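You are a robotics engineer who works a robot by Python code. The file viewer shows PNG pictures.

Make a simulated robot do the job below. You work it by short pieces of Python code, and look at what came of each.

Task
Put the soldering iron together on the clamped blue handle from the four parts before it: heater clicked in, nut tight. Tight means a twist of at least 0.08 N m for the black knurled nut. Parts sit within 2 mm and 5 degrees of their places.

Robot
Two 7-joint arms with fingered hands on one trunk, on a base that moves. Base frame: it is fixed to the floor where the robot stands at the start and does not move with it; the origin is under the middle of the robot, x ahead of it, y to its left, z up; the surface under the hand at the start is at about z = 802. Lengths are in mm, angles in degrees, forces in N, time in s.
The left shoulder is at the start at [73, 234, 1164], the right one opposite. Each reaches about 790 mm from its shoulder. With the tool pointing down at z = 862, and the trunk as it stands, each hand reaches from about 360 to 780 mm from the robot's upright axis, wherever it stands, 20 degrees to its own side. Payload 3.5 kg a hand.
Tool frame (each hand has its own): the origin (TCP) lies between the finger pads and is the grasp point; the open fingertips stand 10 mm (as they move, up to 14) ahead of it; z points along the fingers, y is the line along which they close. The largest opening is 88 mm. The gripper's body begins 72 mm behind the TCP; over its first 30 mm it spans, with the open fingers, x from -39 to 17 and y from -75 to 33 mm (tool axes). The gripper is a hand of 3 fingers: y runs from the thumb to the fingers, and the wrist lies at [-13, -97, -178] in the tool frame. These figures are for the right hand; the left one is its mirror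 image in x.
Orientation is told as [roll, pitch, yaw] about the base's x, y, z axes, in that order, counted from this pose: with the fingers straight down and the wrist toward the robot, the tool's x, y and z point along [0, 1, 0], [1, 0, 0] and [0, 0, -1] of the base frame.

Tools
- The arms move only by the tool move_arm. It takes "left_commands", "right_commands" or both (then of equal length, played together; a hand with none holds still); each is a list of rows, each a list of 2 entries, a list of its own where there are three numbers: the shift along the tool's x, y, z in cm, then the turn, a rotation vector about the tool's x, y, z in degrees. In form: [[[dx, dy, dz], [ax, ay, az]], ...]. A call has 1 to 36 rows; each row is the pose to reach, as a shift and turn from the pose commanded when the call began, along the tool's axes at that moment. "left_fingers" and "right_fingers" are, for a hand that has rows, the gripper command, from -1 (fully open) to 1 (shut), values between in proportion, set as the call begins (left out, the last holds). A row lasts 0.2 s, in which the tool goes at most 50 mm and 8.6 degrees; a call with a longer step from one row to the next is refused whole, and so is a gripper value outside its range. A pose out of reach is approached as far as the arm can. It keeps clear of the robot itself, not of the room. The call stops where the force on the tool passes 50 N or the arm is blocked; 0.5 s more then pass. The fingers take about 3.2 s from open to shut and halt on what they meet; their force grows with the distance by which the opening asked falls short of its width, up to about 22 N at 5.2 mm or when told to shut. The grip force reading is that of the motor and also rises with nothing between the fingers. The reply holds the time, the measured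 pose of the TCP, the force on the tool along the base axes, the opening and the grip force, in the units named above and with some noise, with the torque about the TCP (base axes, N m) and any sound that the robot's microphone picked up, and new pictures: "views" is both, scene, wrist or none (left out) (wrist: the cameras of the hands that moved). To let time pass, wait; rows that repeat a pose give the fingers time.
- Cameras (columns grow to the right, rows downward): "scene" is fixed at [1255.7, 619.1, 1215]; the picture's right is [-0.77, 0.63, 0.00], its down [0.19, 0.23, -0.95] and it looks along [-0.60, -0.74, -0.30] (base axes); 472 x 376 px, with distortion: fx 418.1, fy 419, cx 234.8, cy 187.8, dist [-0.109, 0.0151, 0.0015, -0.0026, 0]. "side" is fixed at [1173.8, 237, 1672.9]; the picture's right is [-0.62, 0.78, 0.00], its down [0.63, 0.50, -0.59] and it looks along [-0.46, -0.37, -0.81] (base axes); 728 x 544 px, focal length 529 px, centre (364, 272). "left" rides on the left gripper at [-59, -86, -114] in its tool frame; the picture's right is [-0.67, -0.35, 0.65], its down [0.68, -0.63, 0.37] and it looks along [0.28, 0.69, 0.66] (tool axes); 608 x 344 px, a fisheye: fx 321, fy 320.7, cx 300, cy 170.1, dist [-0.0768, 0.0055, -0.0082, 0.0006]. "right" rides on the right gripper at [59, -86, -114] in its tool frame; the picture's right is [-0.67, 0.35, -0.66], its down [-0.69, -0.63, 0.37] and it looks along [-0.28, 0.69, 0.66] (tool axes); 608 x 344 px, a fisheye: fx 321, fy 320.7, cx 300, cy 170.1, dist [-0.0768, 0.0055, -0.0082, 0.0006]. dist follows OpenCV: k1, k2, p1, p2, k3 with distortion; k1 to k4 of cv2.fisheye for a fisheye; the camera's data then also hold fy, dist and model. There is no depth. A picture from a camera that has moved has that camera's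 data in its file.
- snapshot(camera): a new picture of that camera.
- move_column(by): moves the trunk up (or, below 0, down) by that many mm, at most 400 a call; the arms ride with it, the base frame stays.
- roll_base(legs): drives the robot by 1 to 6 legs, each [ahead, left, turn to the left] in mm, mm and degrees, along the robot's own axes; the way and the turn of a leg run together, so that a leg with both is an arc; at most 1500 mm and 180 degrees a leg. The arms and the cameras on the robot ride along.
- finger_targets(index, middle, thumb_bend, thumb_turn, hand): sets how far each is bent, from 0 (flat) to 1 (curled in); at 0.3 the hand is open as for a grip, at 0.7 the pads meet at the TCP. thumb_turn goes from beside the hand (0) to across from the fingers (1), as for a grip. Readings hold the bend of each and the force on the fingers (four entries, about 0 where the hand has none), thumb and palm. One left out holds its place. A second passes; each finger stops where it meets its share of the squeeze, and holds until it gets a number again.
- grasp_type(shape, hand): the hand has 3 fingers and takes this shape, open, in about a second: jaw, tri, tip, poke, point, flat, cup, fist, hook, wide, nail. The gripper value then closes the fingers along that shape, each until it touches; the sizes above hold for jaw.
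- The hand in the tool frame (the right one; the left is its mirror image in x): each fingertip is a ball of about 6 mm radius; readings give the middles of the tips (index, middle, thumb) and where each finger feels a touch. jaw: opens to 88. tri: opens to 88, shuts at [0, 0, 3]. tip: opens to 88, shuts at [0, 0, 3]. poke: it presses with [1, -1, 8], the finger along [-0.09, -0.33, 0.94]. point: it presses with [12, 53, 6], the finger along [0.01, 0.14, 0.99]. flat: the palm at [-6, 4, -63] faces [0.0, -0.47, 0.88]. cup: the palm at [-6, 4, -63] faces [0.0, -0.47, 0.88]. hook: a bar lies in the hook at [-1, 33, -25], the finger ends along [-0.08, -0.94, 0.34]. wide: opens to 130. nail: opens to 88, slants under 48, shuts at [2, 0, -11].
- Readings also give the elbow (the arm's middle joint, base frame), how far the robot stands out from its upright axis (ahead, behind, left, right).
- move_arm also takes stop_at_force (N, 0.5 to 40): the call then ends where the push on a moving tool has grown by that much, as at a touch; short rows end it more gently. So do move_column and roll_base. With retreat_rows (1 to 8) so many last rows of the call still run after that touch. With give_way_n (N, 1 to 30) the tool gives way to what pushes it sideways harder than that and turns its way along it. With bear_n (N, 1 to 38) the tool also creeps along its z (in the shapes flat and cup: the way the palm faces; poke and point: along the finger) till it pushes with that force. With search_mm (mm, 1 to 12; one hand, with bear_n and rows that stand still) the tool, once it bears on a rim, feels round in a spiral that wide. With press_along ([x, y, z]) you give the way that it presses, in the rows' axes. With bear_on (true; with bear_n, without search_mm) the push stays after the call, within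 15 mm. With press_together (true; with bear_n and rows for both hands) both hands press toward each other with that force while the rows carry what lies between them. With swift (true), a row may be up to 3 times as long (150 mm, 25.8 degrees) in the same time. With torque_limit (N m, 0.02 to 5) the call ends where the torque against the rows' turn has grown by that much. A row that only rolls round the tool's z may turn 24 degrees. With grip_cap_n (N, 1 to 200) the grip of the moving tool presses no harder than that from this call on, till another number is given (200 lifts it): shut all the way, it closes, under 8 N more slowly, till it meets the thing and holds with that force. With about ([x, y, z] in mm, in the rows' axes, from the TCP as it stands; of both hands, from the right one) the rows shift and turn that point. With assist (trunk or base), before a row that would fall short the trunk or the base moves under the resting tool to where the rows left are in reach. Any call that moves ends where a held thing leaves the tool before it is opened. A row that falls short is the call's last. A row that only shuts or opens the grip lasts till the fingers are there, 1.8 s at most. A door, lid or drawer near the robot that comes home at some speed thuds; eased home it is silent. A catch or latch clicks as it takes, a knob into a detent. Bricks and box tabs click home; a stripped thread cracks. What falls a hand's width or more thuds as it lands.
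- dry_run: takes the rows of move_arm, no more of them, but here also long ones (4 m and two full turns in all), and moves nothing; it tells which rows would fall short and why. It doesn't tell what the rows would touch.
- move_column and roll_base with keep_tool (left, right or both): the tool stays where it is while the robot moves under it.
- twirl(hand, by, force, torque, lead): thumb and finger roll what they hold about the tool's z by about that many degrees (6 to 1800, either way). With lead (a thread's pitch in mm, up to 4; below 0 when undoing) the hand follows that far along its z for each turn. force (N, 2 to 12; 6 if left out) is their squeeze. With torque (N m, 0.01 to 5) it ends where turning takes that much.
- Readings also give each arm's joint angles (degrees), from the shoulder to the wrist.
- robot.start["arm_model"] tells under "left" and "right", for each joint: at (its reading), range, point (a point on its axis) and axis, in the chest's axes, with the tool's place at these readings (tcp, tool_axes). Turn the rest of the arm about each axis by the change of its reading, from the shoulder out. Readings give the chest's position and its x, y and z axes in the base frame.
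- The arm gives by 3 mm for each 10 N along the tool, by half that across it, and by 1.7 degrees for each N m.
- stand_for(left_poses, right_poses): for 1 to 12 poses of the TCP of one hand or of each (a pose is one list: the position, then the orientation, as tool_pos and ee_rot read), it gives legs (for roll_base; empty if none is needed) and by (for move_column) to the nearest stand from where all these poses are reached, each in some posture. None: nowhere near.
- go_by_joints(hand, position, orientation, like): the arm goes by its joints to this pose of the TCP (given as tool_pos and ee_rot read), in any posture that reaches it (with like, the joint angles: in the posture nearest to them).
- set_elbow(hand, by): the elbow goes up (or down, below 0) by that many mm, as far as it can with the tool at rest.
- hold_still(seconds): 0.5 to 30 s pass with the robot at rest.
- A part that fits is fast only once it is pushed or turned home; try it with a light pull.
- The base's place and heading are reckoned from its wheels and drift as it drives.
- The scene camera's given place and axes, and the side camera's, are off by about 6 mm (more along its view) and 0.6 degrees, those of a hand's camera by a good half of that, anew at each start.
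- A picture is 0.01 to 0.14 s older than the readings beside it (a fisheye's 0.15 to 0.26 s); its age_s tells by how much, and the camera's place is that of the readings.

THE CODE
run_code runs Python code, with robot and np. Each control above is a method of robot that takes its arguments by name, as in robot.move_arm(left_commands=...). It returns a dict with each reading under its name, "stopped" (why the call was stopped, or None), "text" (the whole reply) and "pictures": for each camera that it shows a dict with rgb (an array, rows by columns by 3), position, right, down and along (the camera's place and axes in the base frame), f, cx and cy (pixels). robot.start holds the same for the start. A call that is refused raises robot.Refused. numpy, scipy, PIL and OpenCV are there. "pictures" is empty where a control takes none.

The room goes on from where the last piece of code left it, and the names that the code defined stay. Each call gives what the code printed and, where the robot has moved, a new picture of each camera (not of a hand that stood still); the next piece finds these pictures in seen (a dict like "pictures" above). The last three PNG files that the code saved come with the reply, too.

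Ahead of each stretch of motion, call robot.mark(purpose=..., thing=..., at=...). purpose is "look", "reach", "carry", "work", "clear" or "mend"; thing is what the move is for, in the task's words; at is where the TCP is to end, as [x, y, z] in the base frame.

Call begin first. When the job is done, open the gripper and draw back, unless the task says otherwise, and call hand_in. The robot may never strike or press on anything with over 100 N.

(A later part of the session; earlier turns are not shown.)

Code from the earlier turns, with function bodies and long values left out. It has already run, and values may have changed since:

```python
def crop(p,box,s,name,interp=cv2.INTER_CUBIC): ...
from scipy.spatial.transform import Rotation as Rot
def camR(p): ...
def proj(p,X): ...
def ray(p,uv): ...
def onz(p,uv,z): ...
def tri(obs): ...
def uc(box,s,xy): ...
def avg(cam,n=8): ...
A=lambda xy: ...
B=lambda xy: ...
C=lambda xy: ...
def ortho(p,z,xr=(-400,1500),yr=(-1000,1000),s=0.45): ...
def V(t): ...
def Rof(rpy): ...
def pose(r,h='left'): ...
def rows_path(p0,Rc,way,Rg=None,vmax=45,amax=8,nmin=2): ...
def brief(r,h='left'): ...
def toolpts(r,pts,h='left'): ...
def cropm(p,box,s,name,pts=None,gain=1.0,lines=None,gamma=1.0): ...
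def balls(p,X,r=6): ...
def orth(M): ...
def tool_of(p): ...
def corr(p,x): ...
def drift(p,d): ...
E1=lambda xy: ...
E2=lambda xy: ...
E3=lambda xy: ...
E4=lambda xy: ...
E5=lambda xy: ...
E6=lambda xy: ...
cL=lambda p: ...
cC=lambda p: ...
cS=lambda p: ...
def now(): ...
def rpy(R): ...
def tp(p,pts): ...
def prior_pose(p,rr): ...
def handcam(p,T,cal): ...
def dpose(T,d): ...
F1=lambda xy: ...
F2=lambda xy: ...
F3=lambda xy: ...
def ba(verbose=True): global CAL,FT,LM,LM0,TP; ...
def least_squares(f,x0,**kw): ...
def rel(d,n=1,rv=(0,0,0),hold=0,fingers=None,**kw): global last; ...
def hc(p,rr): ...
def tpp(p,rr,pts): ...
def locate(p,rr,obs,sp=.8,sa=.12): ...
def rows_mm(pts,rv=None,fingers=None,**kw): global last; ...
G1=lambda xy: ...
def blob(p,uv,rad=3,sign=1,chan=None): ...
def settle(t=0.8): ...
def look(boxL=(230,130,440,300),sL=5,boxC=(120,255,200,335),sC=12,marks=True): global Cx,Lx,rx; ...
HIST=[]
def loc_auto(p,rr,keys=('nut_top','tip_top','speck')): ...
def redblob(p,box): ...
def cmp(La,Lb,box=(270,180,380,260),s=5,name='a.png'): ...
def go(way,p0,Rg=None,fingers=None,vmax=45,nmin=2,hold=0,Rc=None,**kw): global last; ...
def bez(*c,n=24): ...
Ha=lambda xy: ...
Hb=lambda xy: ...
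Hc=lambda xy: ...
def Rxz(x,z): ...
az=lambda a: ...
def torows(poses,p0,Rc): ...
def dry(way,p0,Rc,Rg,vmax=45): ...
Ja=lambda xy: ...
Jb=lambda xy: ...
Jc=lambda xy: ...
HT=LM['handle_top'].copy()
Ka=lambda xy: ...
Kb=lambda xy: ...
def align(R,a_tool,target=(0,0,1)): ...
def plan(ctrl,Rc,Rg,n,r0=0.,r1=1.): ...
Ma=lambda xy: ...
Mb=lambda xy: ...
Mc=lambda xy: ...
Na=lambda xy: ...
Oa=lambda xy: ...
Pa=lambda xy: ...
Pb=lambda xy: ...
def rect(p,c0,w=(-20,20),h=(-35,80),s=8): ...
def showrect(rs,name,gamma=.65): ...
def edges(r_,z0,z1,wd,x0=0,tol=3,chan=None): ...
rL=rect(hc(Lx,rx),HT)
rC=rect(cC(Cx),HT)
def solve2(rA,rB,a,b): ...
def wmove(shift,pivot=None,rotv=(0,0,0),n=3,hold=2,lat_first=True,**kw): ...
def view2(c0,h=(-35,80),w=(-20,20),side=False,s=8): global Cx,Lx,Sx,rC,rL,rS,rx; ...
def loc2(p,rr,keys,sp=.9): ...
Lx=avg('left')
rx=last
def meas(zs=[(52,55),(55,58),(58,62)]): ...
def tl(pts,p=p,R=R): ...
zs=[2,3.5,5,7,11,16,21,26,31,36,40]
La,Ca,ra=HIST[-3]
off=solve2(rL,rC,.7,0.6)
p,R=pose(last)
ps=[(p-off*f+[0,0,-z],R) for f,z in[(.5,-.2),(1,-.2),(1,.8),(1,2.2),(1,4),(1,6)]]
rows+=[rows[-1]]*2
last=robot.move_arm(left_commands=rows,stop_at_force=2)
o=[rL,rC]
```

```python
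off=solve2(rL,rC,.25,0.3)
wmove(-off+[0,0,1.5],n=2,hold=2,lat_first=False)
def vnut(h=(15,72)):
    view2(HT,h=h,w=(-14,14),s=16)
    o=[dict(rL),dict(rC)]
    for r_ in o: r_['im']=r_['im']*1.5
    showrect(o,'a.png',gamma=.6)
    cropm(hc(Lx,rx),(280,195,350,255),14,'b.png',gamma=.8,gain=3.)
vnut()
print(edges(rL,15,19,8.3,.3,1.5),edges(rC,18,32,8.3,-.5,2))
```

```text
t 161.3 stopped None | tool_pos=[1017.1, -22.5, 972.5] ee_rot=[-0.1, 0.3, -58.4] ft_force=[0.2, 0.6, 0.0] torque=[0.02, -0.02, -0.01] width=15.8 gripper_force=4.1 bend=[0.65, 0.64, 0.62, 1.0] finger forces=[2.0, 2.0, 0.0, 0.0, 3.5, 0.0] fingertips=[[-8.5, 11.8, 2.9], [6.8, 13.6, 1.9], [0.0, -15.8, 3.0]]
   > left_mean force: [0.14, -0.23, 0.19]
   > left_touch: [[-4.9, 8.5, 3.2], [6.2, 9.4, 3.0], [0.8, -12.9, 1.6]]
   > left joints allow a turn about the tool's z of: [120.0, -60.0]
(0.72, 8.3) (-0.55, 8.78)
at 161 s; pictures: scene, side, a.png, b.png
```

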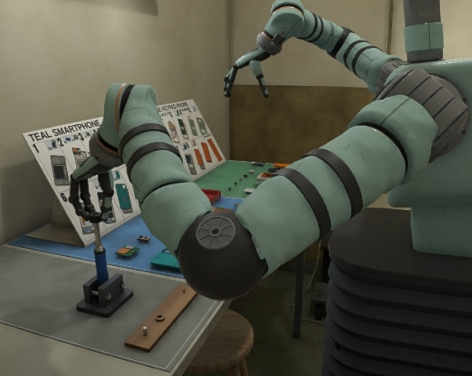

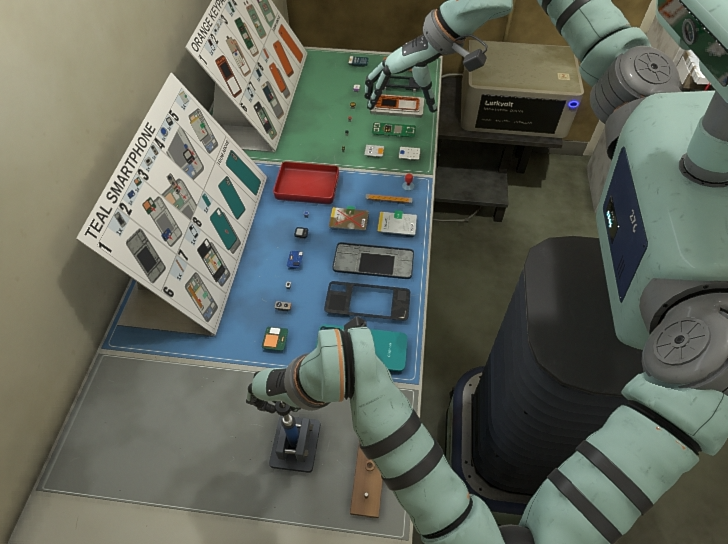

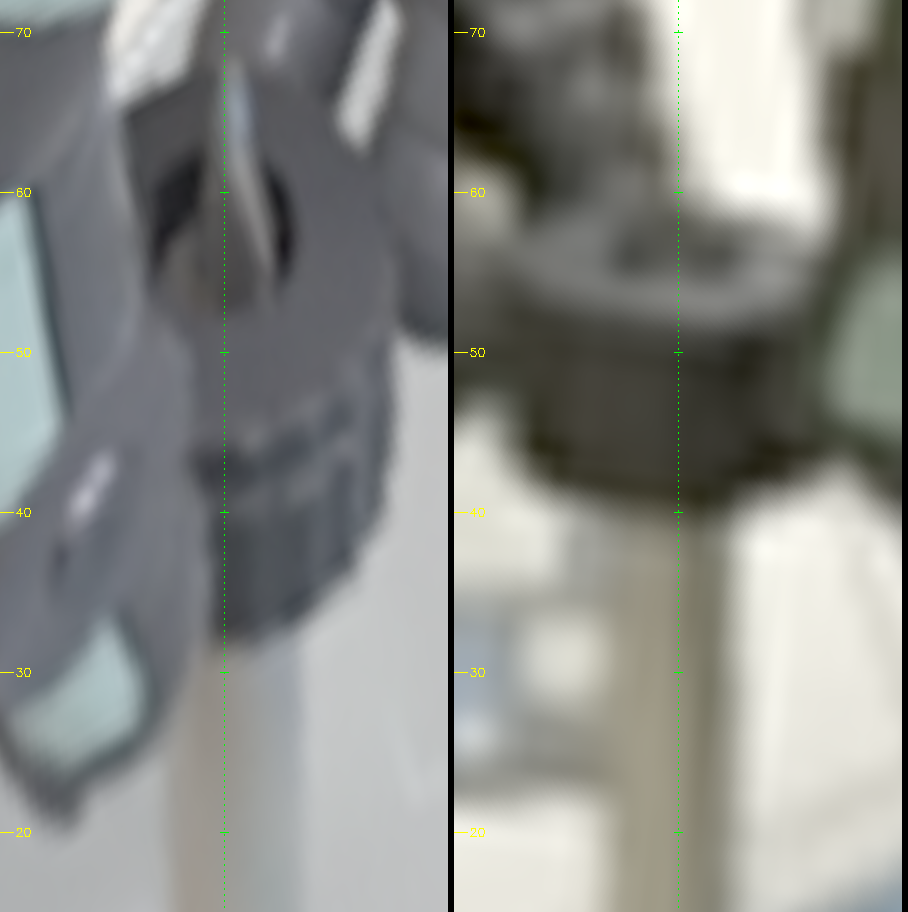

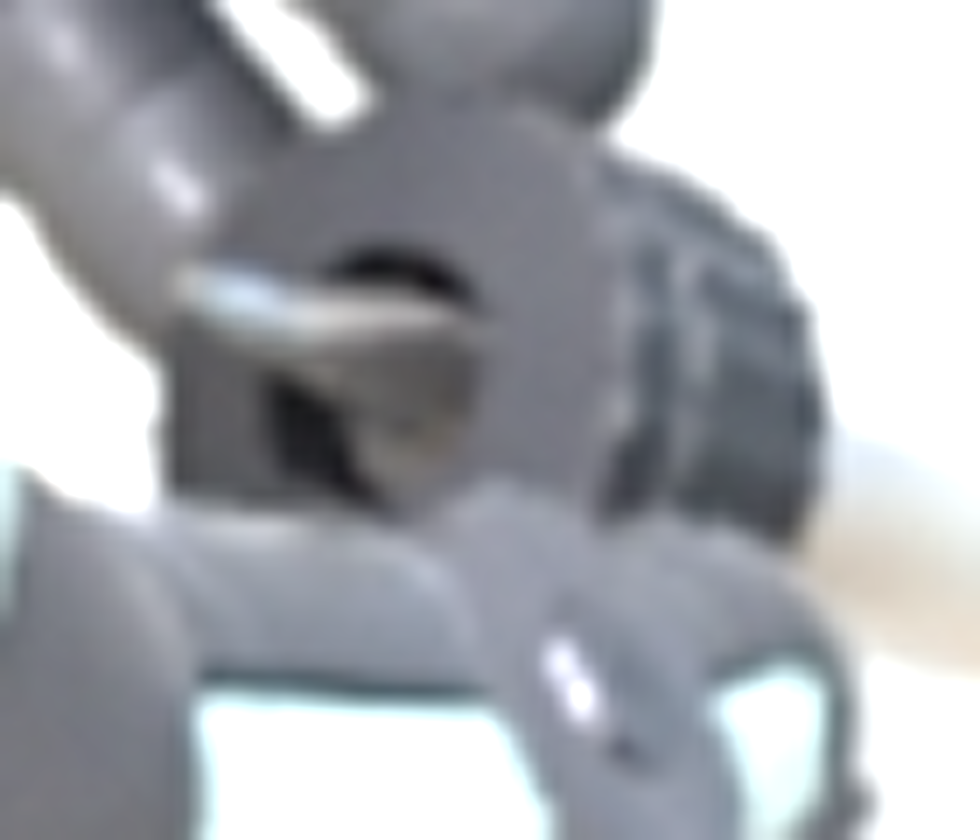

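```python
off=solve2(rL,rC,-.2,0.55);print(off)
p,R=pose(last)
ps=[(p-off*f+[0,0,-z],R) for f,z in[(1,.6),(1,1.3),(1,2.1),(1,3),(1,4.5),(1,6.5)]]
rows=torows(ps,p,R);rows+=[rows[-1]]*2
last=robot.move_arm(left_commands=rows,stop_at_force=2);brief(last)
vnut((10,68))
print(edges(rL,10,14,8.3,.3,1.5),edges(rC,18,32,8.3,-.5,2))
```

```text
[-0.44  0.42  0.  ]
t 163.0 stopped stopped in row 6 (left hand): the force on the tool changed by as much as was asked; the commanded pose now lies on the row's line, as far along as the tool got | tool_pos=[1019.1, -23.4, 969.8] ee_rot=[-0.1, 0.3, -58.4] ft_force=[-0.7, -0.7, 2.4] torque=[0.03, 0.0, 0.01] width=15.8 gripper_force=4.0 bend=[0.65, 0.63, 0.62, 1.0] finger forces=[2.1, 1.9, 0.0, 0.0, 3.8, 0.1] fingertips=[[-7.8, 10.4, 1.7], [6.8, 13.6, 1.9], [0.0, -15.8, 3.0]]
   > left_touch: [[-4.8, 9.2, 4.2], [6.0, 9.5, 3.0], [1.1, -11.7, 3.0]]
   > left joints allow a turn about the tool's z of: [120.0, -60.0]
   > stopped in row 6 (left hand): the force on the tool changed by as much as was asked; the commanded pose now lies on the row's line, as far along as the tool got
(0.42, 8.33) (-0.8, 8.79)
at 163 s; pictures: scene, side, a.png, b.png
```

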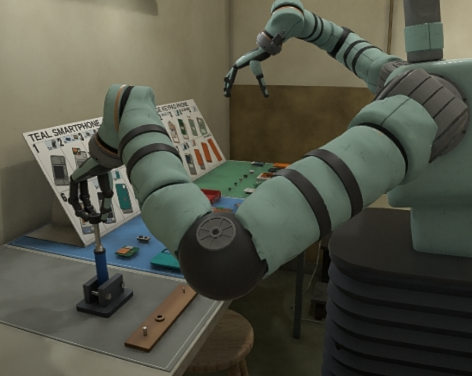

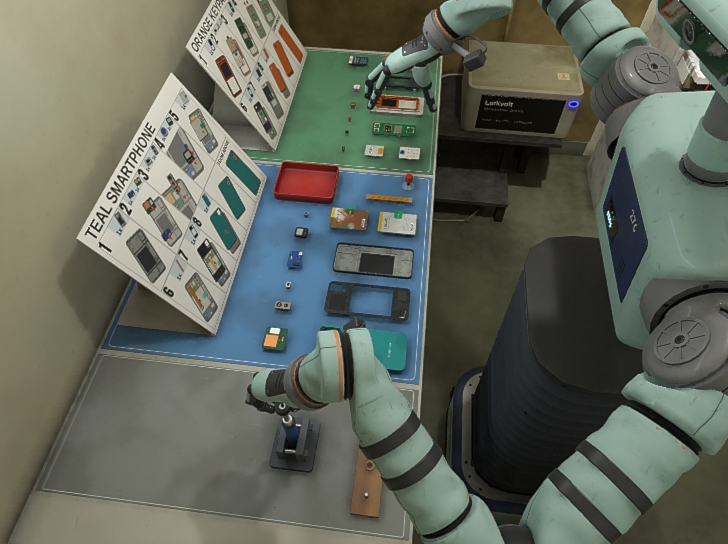

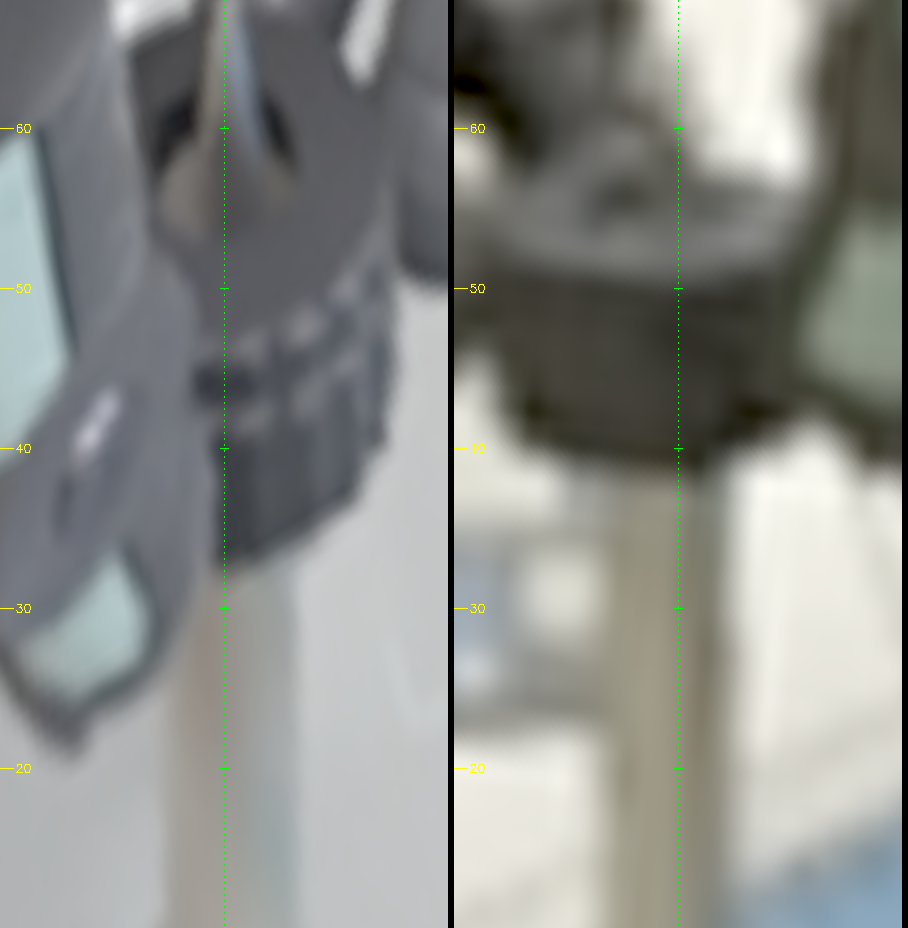

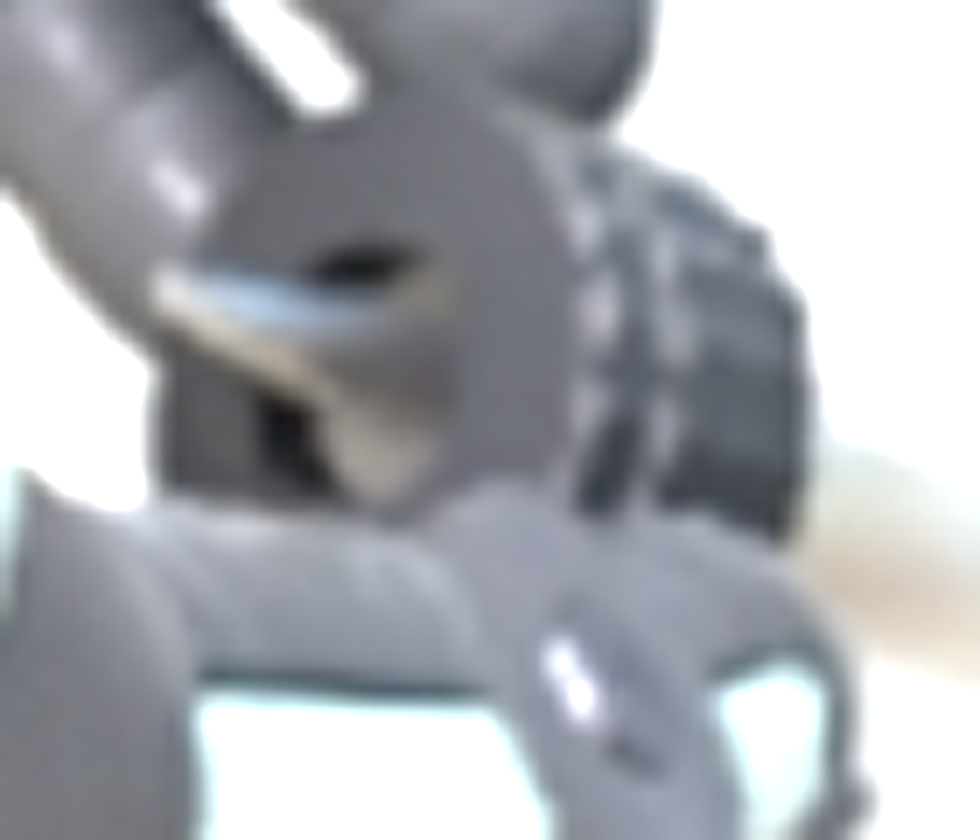

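```python
off=solve2(rL,rC,-.1,-1.1);print(off)
p,R=pose(last)
ps=[(p-off*f+[0,0,-z],R) for f,z in[(.5,0),(1,.1),(1,.6),(1,1.5),(1,3),(1,5)]]
rows=torows(ps,p,R);rows+=[rows[-1]]*2
last=robot.move_arm(left_commands=rows,stop_at_force=2.5);brief(last)
vnut((10,68))
print(edges(rL,10,14,8.3,.3,1.5),edges(rC,18,32,8.3,-.5,2))
```

```text
[ 1.04 -0.37  0.  ]
t 164.7 stopped None | tool_pos=[1018.2, -23.4, 964.4] ee_rot=[0.0, 0.2, -58.5] ft_force=[-0.1, -0.2, 0.8] torque=[0.01, 0.02, -0.03] width=15.8 gripper_force=3.6 bend=[0.65, 0.63, 0.62, 1.0] finger forces=[2.0, 2.0, 0.0, 0.0, 3.7, 0.0] fingertips=[[-7.8, 12.7, 2.5], [6.8, 13.6, 1.9], [0.0, -15.8, 3.0]]
   > left_mean force: [0.0, 0.17, -0.02]
   > left_touch: [[-5.3, 9.5, 2.7], [5.7, 9.4, 2.7], [1.1, -12.0, 2.3]]
   > left joints allow a turn about the tool's z of: [130.0, -60.0]
(0.2, 8.28) (-0.77, 8.65)
at 165 s; pictures: scene, left, side, a.png, b.png
```

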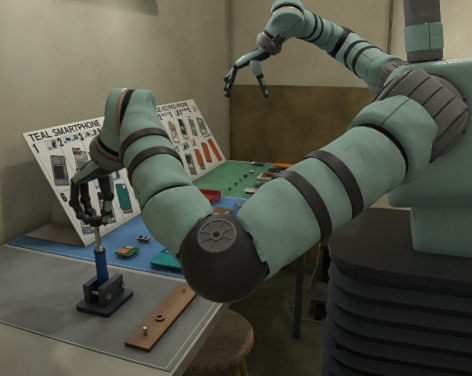

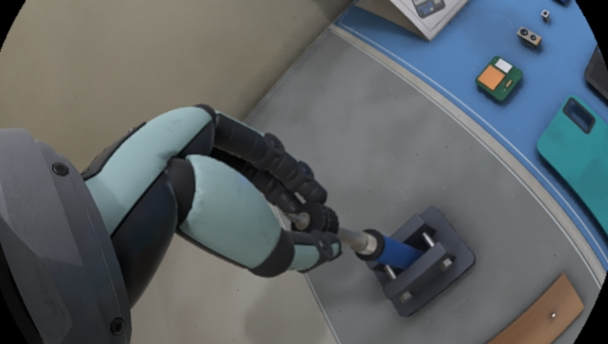

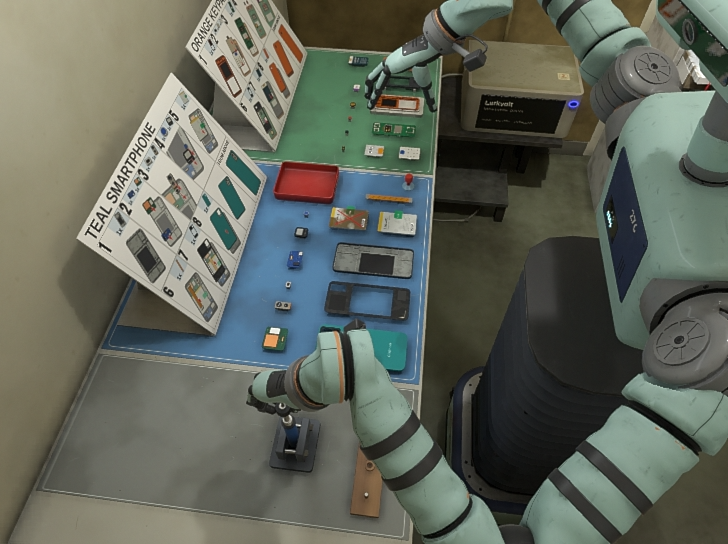

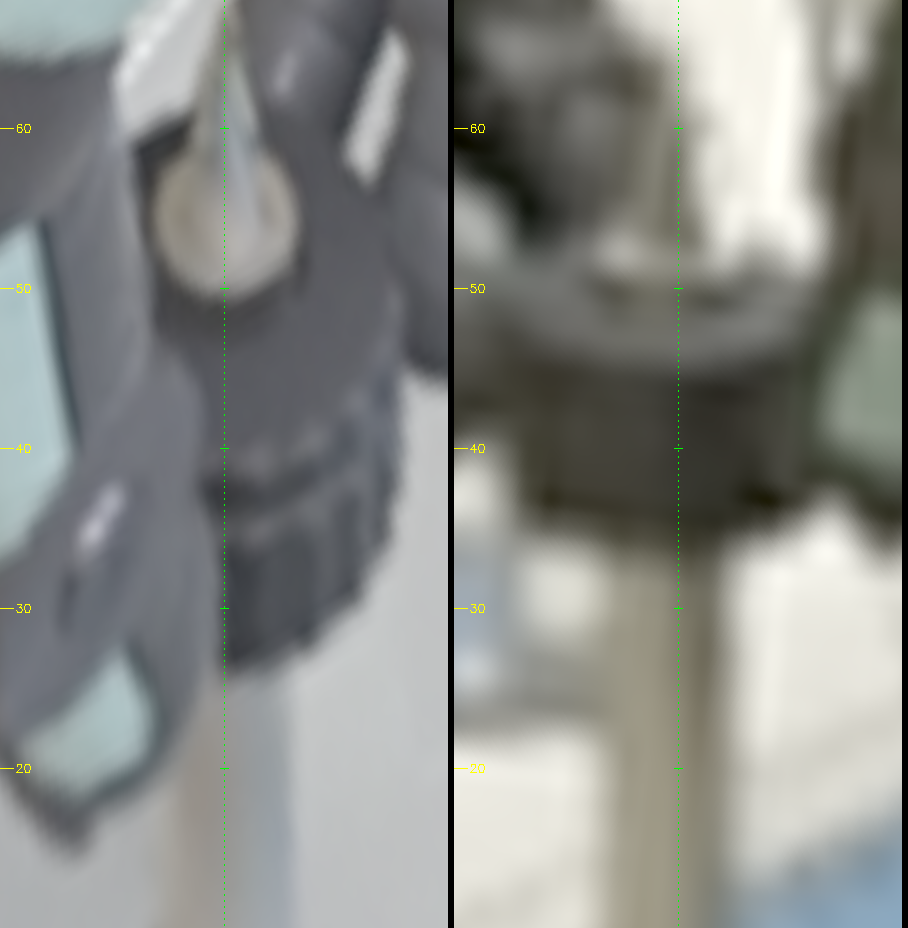

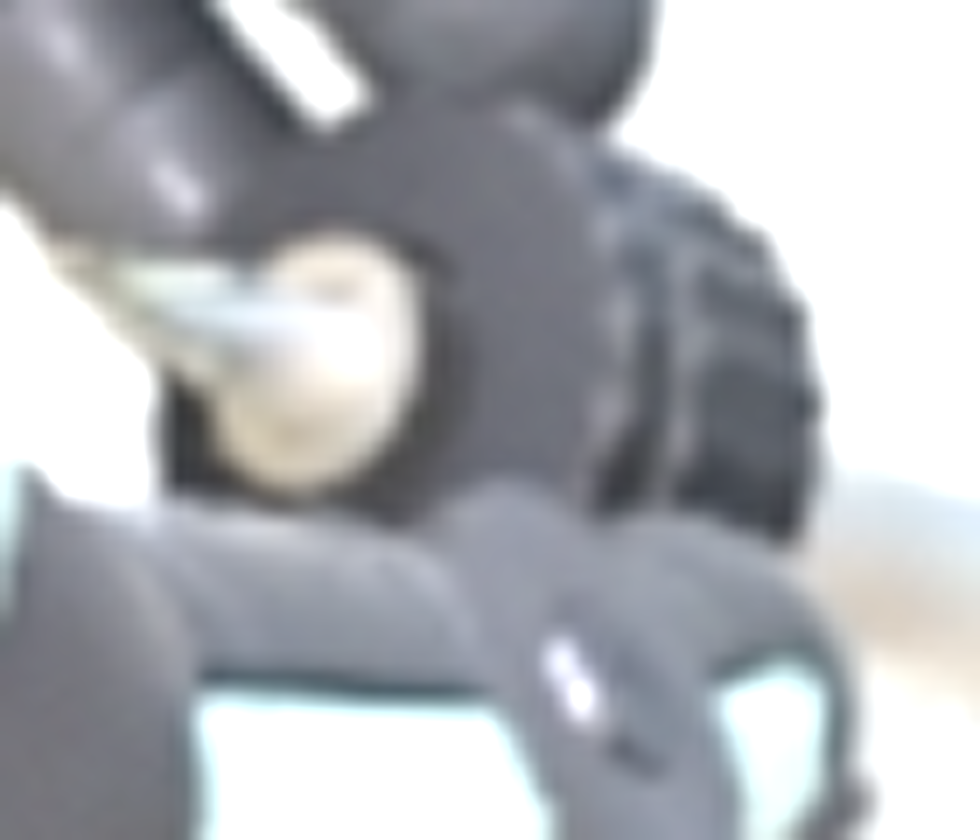

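```python
off=solve2(rL,rC,.5,-0.6)
p,R=pose(last)
zs=[4,9,14,19,24,29,32.5]
ps=[(p-off*z/32.5+[0,0,-z],R) for z in zs]
rows=torows(ps,p,R);rows+=[rows[-1]]*2
last=robot.move_arm(left_commands=rows,stop_at_force=2.5);brief(last)
view2(HT,h=(-45,40),w=(-18,18),s=12)
o=[dict(rL),dict(rC)]
for r_ in o: r_['im']=r_['im']*1.4
showrect(o,'a.png',gamma=.6)
for z in [(25,30),(32,38)]: print('slv',z,'L',edges(rL,*z,8.3,0.3,2),'C',edges(rC,*z,8.3,-.5,2))
print('handle L',edges(rL,-44,-36,18.6,0,2,chan=(-1,0,1)),'C',edges(rC,-45,-25,18.6,0,2),'collar L',edges(rL,-15,-11,20.5,0,2))
cropm(hc(Lx,rx),(250,180,400,280),7,'b.png',gamma=.5)
```

```text
t 166.7 stopped None | tool_pos=[1017.1, -22.8, 931.9] ee_rot=[0.0, 0.4, -58.4] ft_force=[0.6, -0.2, -0.6] torque=[0.0, 0.0, 0.02] width=15.8 gripper_force=4.3 bend=[0.65, 0.63, 0.62, 1.0] finger forces=[1.8, 1.8, 0.1, 0.0, 3.7, 0.0] fingertips=[[-7.8, 12.7, 2.5], [6.8, 13.6, 1.9], [0.0, -15.8, 3.0]]
   > left_mean force: [0.08, 0.11, 0.07]
   > left_touch: [[-5.1, 8.9, 3.9], [5.9, 8.9, 3.4], [1.4, -11.9, 1.9]]
   > left joints allow a turn about the tool's z of: [130.0, -50.0]
slv (25, 30) L (-0.61, 8.9) C (0.13, 8.53)
slv (32, 38) L (-0.28, 8.14) C (0.07, 8.68)
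handle L (0.08, 18.68) C (0.34, 18.37) collar L (-0.94, 21.98)
at 167 s; pictures: scene, left, side, a.png, b.png
```

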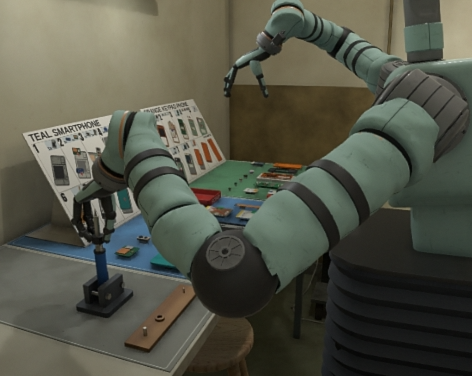

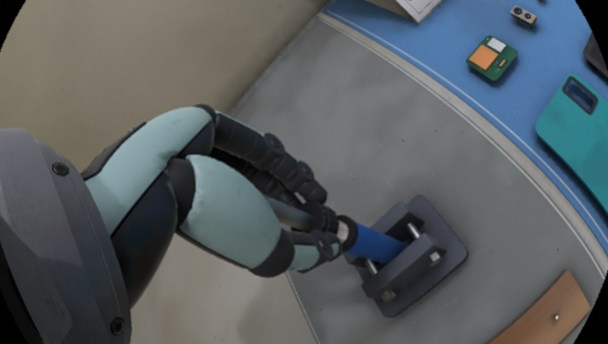

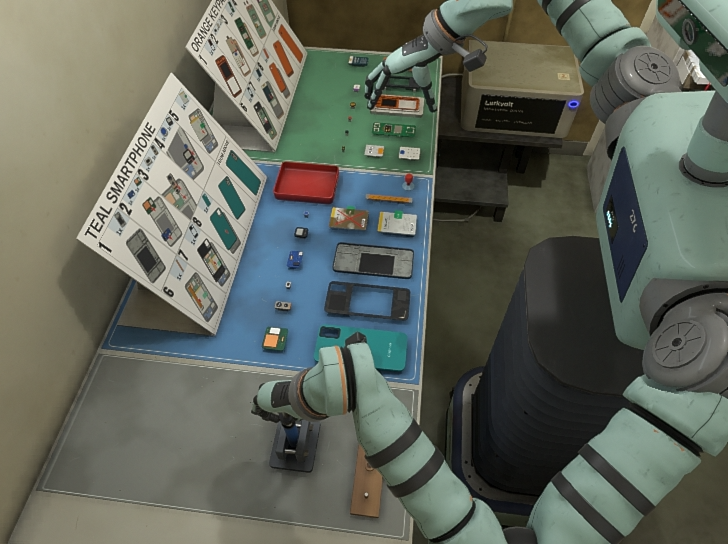

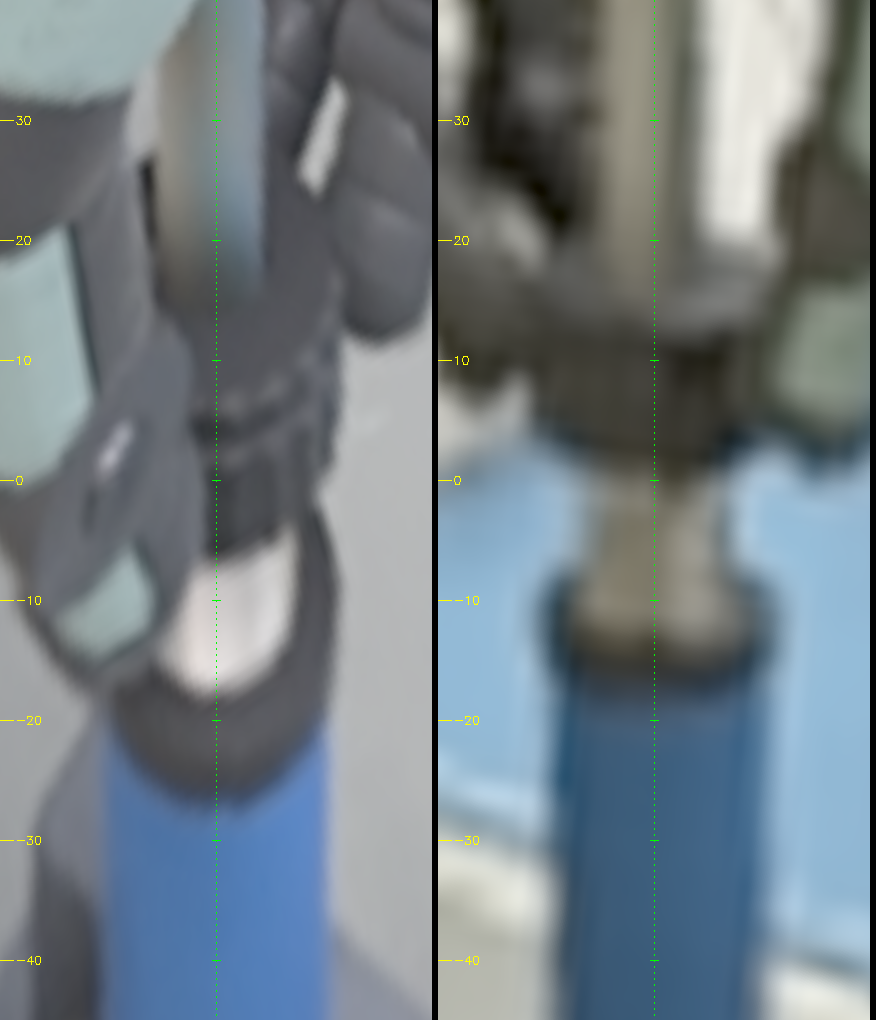

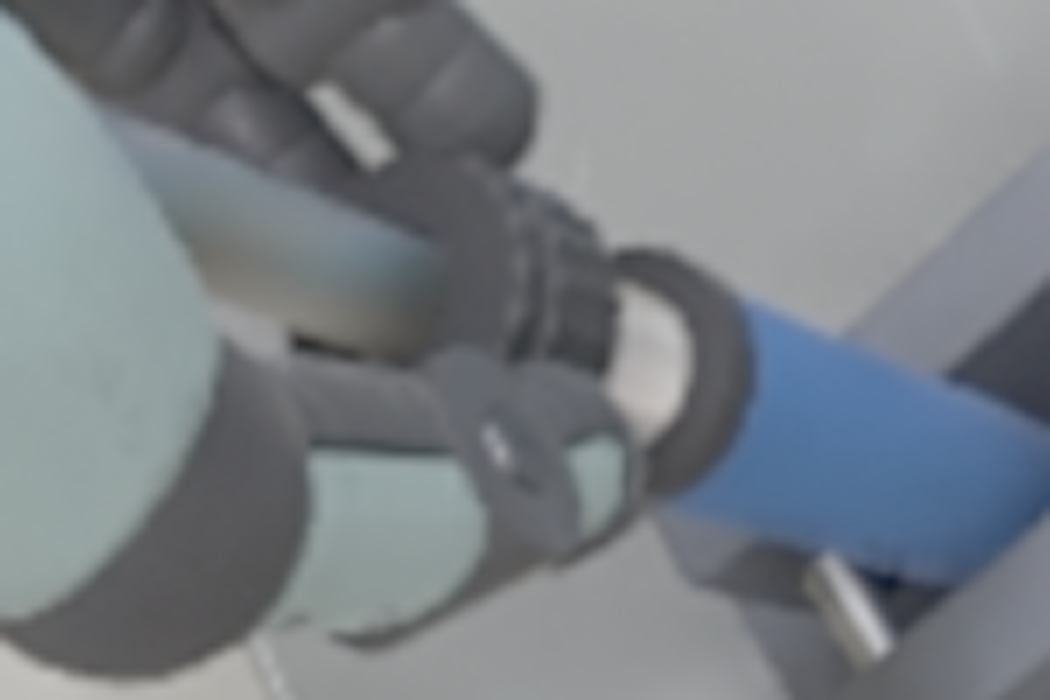

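```python
wmove([0,0,-12],n=8,hold=2,stop_at_force=2)
def vn2(h=(-45,40)):
    view2(HT,h=h,w=(-22,22),s=10)
    o=[dict(rL),dict(rC)]
    for r_ in o: r_['im']=r_['im']*1.4
    showrect(o,'a.png',gamma=.6)
    cropm(hc(Lx,rx),(250,180,400,280),6,'b.png',gamma=.5)
vn2()
```

```text
t 168.5 stopped stopped in row 6 (left hand): the force on the tool changed by as much as was asked; the commanded pose now lies on the row's line, as far along as the tool got | tool_pos=[1017.3, -22.2, 923.5] ee_rot=[0.0, 0.4, -58.5] ft_force=[-2.1, -1.0, -0.7] torque=[0.02, 0.0, 0.0] width=15.2 gripper_force=3.5 bend=[0.64, 0.63, 0.62, 1.0] finger forces=[2.3, 1.3, 0.1, 0.1, 3.5, 0.0] fingertips=[[-7.8, 12.7, 2.5], [7.6, 13.2, 4.2], [-1.4, -15.9, 3.9]]
   > left_touch: [[-4.2, 9.1, 2.9], [6.4, 8.7, 4.8], [0.5, -11.6, 3.1]]
   > left joints allow a turn about the tool's z of: [140.0, -50.0]
   > stopped in row 6 (left hand): the force on the tool changed by as much as was asked; the commanded pose now lies on the row's line, as far along as the tool got
at 168 s; pictures: scene, left, side, a.png, b.png
```

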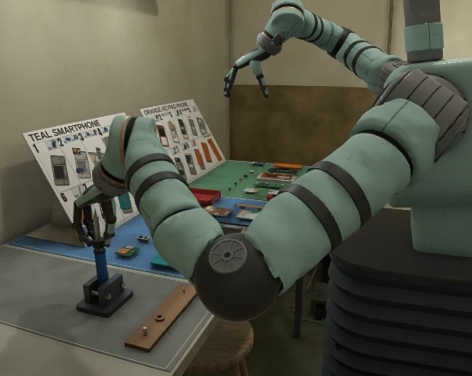

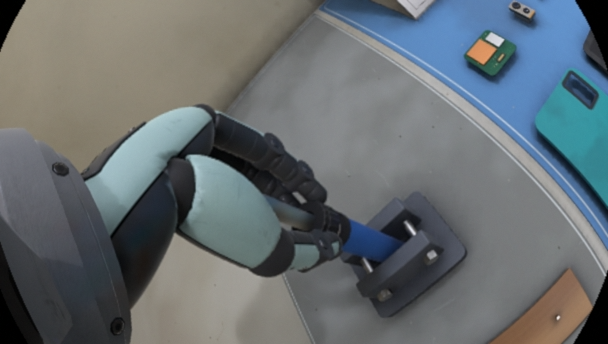

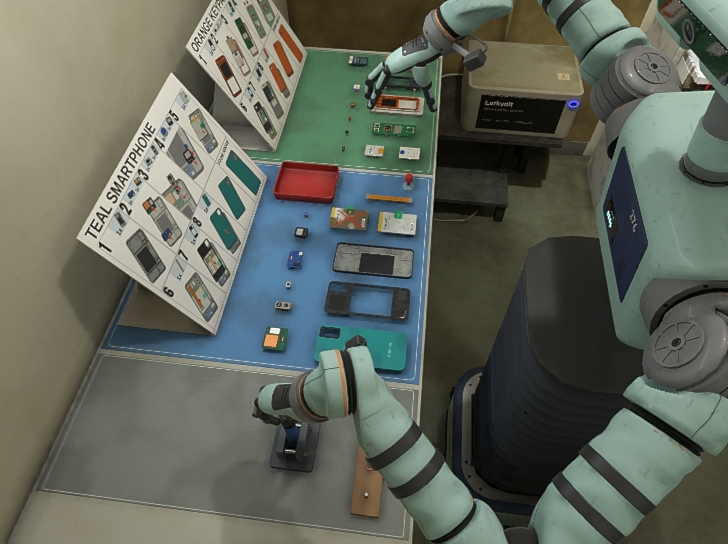

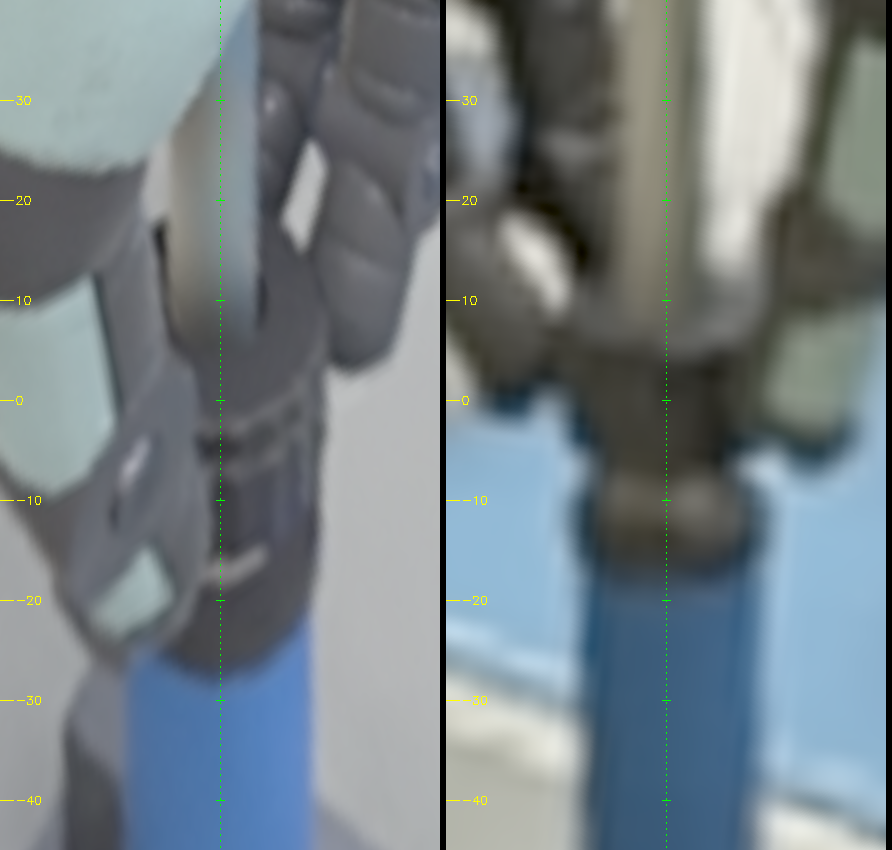

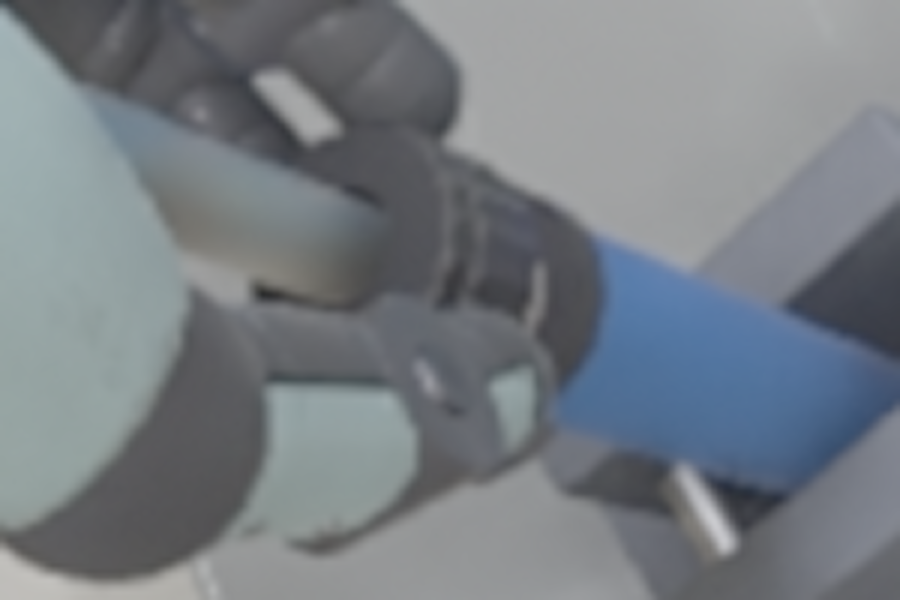

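```python
def turnrows(ang,c_now,c_end,dz=0,step=12):
    n=int(np.ceil(abs(ang)/step))+1;w=np.ones(n);w[0]=w[-1]=.5;f=np.cumsum(w)/w.sum();rows=[]
    for i,g in enumerate(f):
        a=ang*g;Q=Rot.from_rotvec([0,0,a],degrees=True).as_matrix();k=min(1,(i+1)/3)
        c=np.r_[c_now,0]*(1-k)+np.r_[c_end,0]*k
        rows.append([((np.r_[c_now,0]-Q@c+[0,0,dz*g])/10).tolist(),[0,0,float(a)]])
    return rows
rows=turnrows(120,[.7,-.4],[1.,-.4],step=10);rows+=[rows[-1]]*2
d=robot.dry_run(left_commands=rows)['text'];print(d)
if d.startswith('every row'):
    robot.mark(purpose="work",thing="black knurled nut",at=[1017.1,-21.8,923])
    last=robot.move_arm(left_commands=rows,grip_cap_n=7,bear_n=2,torque_limit=.1);brief(last);print(last['left_elbow'],last['left_joint angles'])
    vn2((-45,75))
```

```text
every row is in reach
left fingertips at the last pose, as now bent (base frame): [[1005.0, -13.0, 922.0], [1005.0, -29.0, 921.0], [1034.0, -20.0, 922.0]]
t 171.6 stopped None | tool_pos=[1018.2, -20.2, 923.5] ee_rot=[-0.2, -0.5, -178.2] ft_force=[-0.9, 1.5, 1.4] torque=[0.03, 0.02, 0.0] width=15.5 gripper_force=6.9 bend=[0.64, 0.63, 0.61, 1.0] finger forces=[3.5, 3.8, 0.0, 0.1, 6.8, 0.0] fingertips=[[-7.3, 12.0, 4.3], [7.7, 13.4, 3.1], [-0.5, -15.4, 2.1]]
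   > left_mean force: [0.23, 1.76, 1.61]
   > left_touch: [[-5.3, 9.0, 3.4], [6.2, 10.6, 3.9], [0.6, -10.6, 1.8]]
   > left joints allow a turn about the tool's z of: [20.0, -180.0]
[988.3, 226.6, 1072.7] [66.6, 43.3, -30.0, 51.5, 149.0, -141.4, -45.4]
at 172 s; pictures: scene, left, side, a.png, b.png
```

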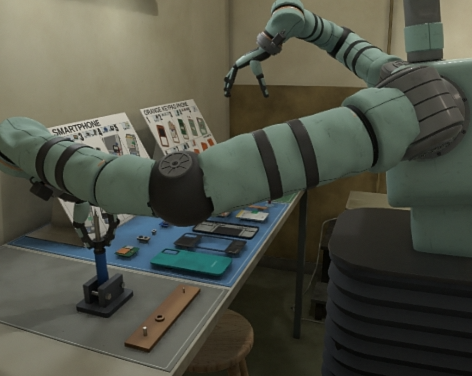

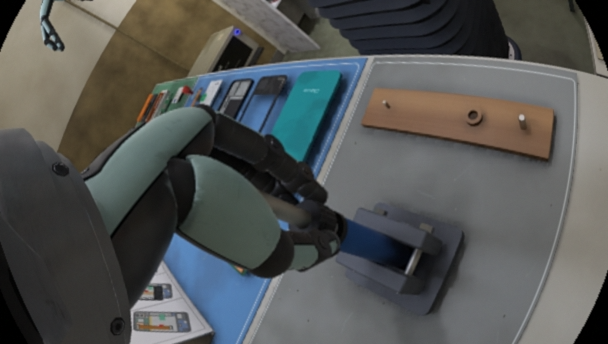

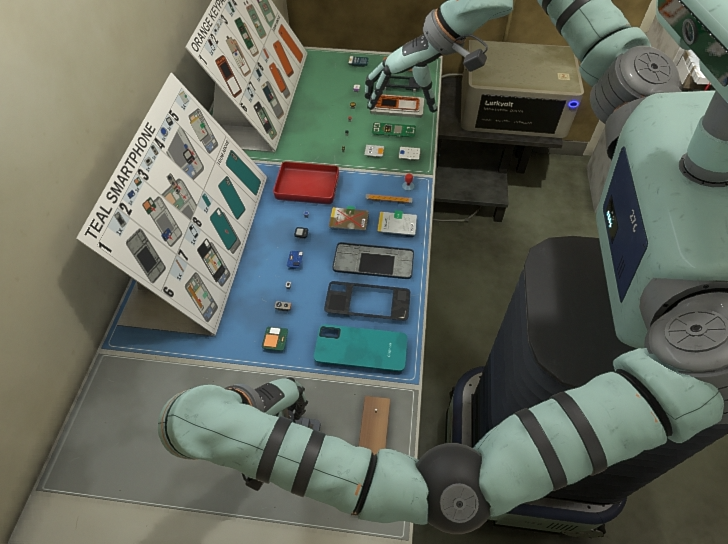

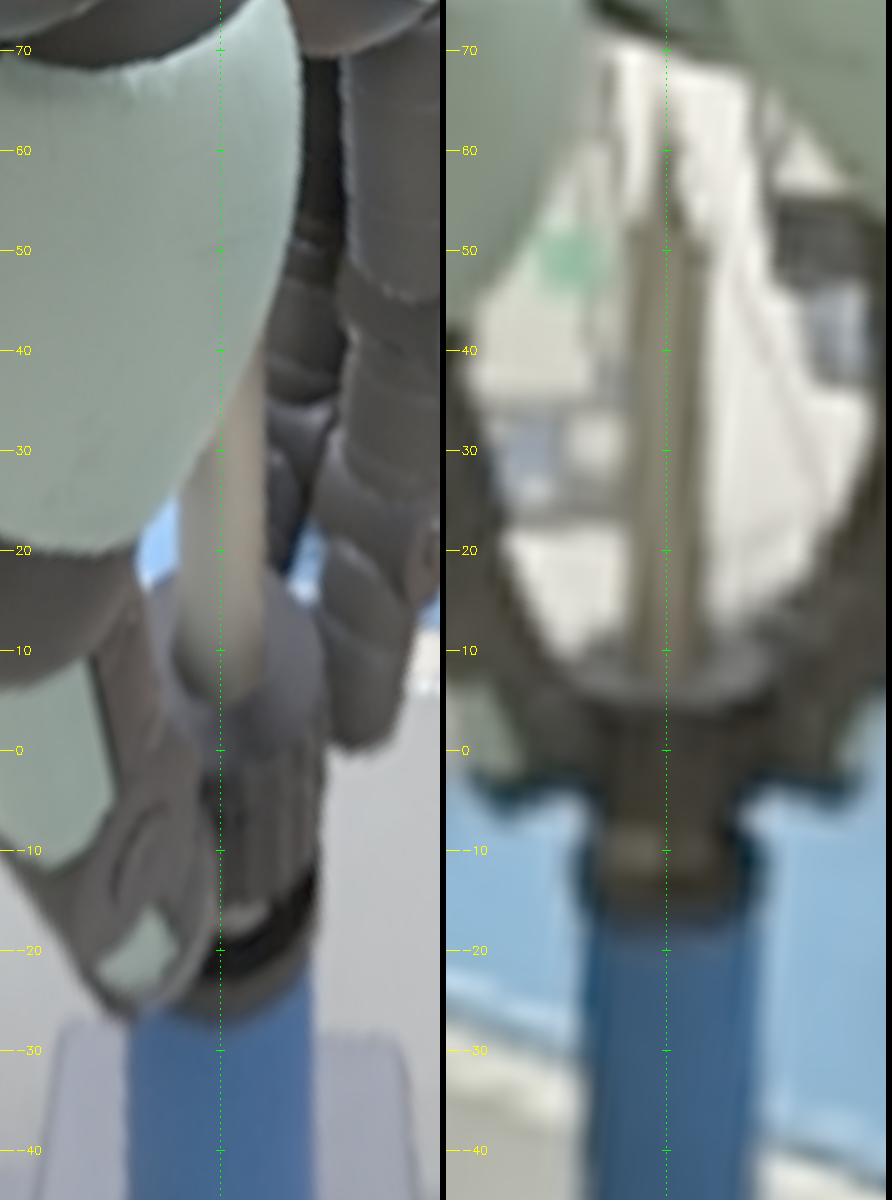

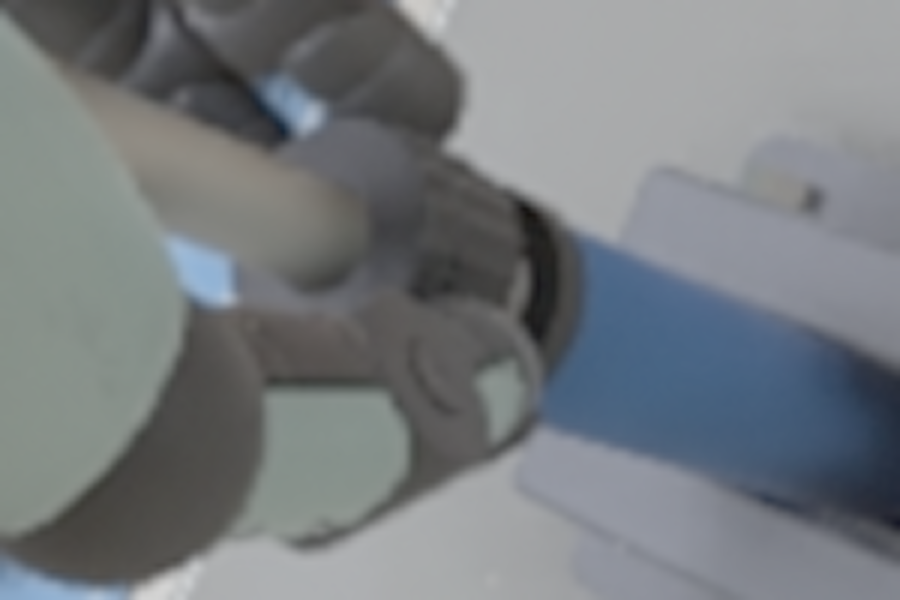

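```python
print(prior_pose(Lx,rx)[0])
CN=[.5,-.4]
def back(ang,c0,c1=None,dz=0):
    global last
    rows=[[[0,0,0],[0,0,0]]]+turnrows(-ang,c0,c0 if c1 is None else c1,dz,step=22)
    robot.mark(purpose="work",thing="black knurled nut",at=[1017.1,-21.8,float(last['left_tool_pos'][2])])
    last=robot.move_arm(left_commands=rows,left_fingers=.42);brief(last)
def stroke(ang,c,cap=10,lim=.12,step=13,hold=0):
    global last
    rows=[[[0,0,0],[0,0,0]]]+turnrows(ang,c,c,step=step);rows+=[rows[-1]]*hold
    robot.mark(purpose="work",thing="black knurled nut",at=[1017.1,-21.8,float(last['left_tool_pos'][2])-.7])
    last=robot.move_arm(left_commands=rows,left_fingers=1,grip_cap_n=cap,bear_n=2,torque_limit=lim);brief(last)
back(160,[1.,-.3],CN)
vn2((-45,75));p,R=pose(last);print(R.T@(HT-p),last['left_joint angles'])
```

```text
[1018.01  -20.22  922.69]
t 174.9 stopped None | tool_pos=[1018.5, -23.4, 922.2] ee_rot=[-0.2, 0.0, -18.0] ft_force=[-0.2, -0.7, 0.4] torque=[0.03, 0.0, -0.01] width=26.2 gripper_force=0.1 bend=[0.59, 0.59, 0.58, 1.0] finger forces=[0.0, 0.0, 0.1, 0.0, 0.1, 0.0] fingertips=[[-6.9, 18.5, 3.0], [8.1, 19.5, 3.0], [0.0, -19.2, 1.8]]
   > left joints allow a turn about the tool's z of: [180.0, -20.0]
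[ 1.1  -1.85  5.78] [50.5, 46.8, -31.7, 104.6, 76.0, -134.2, 128.0]
at 175 s; pictures: scene, left, side, a.png, b.png
```

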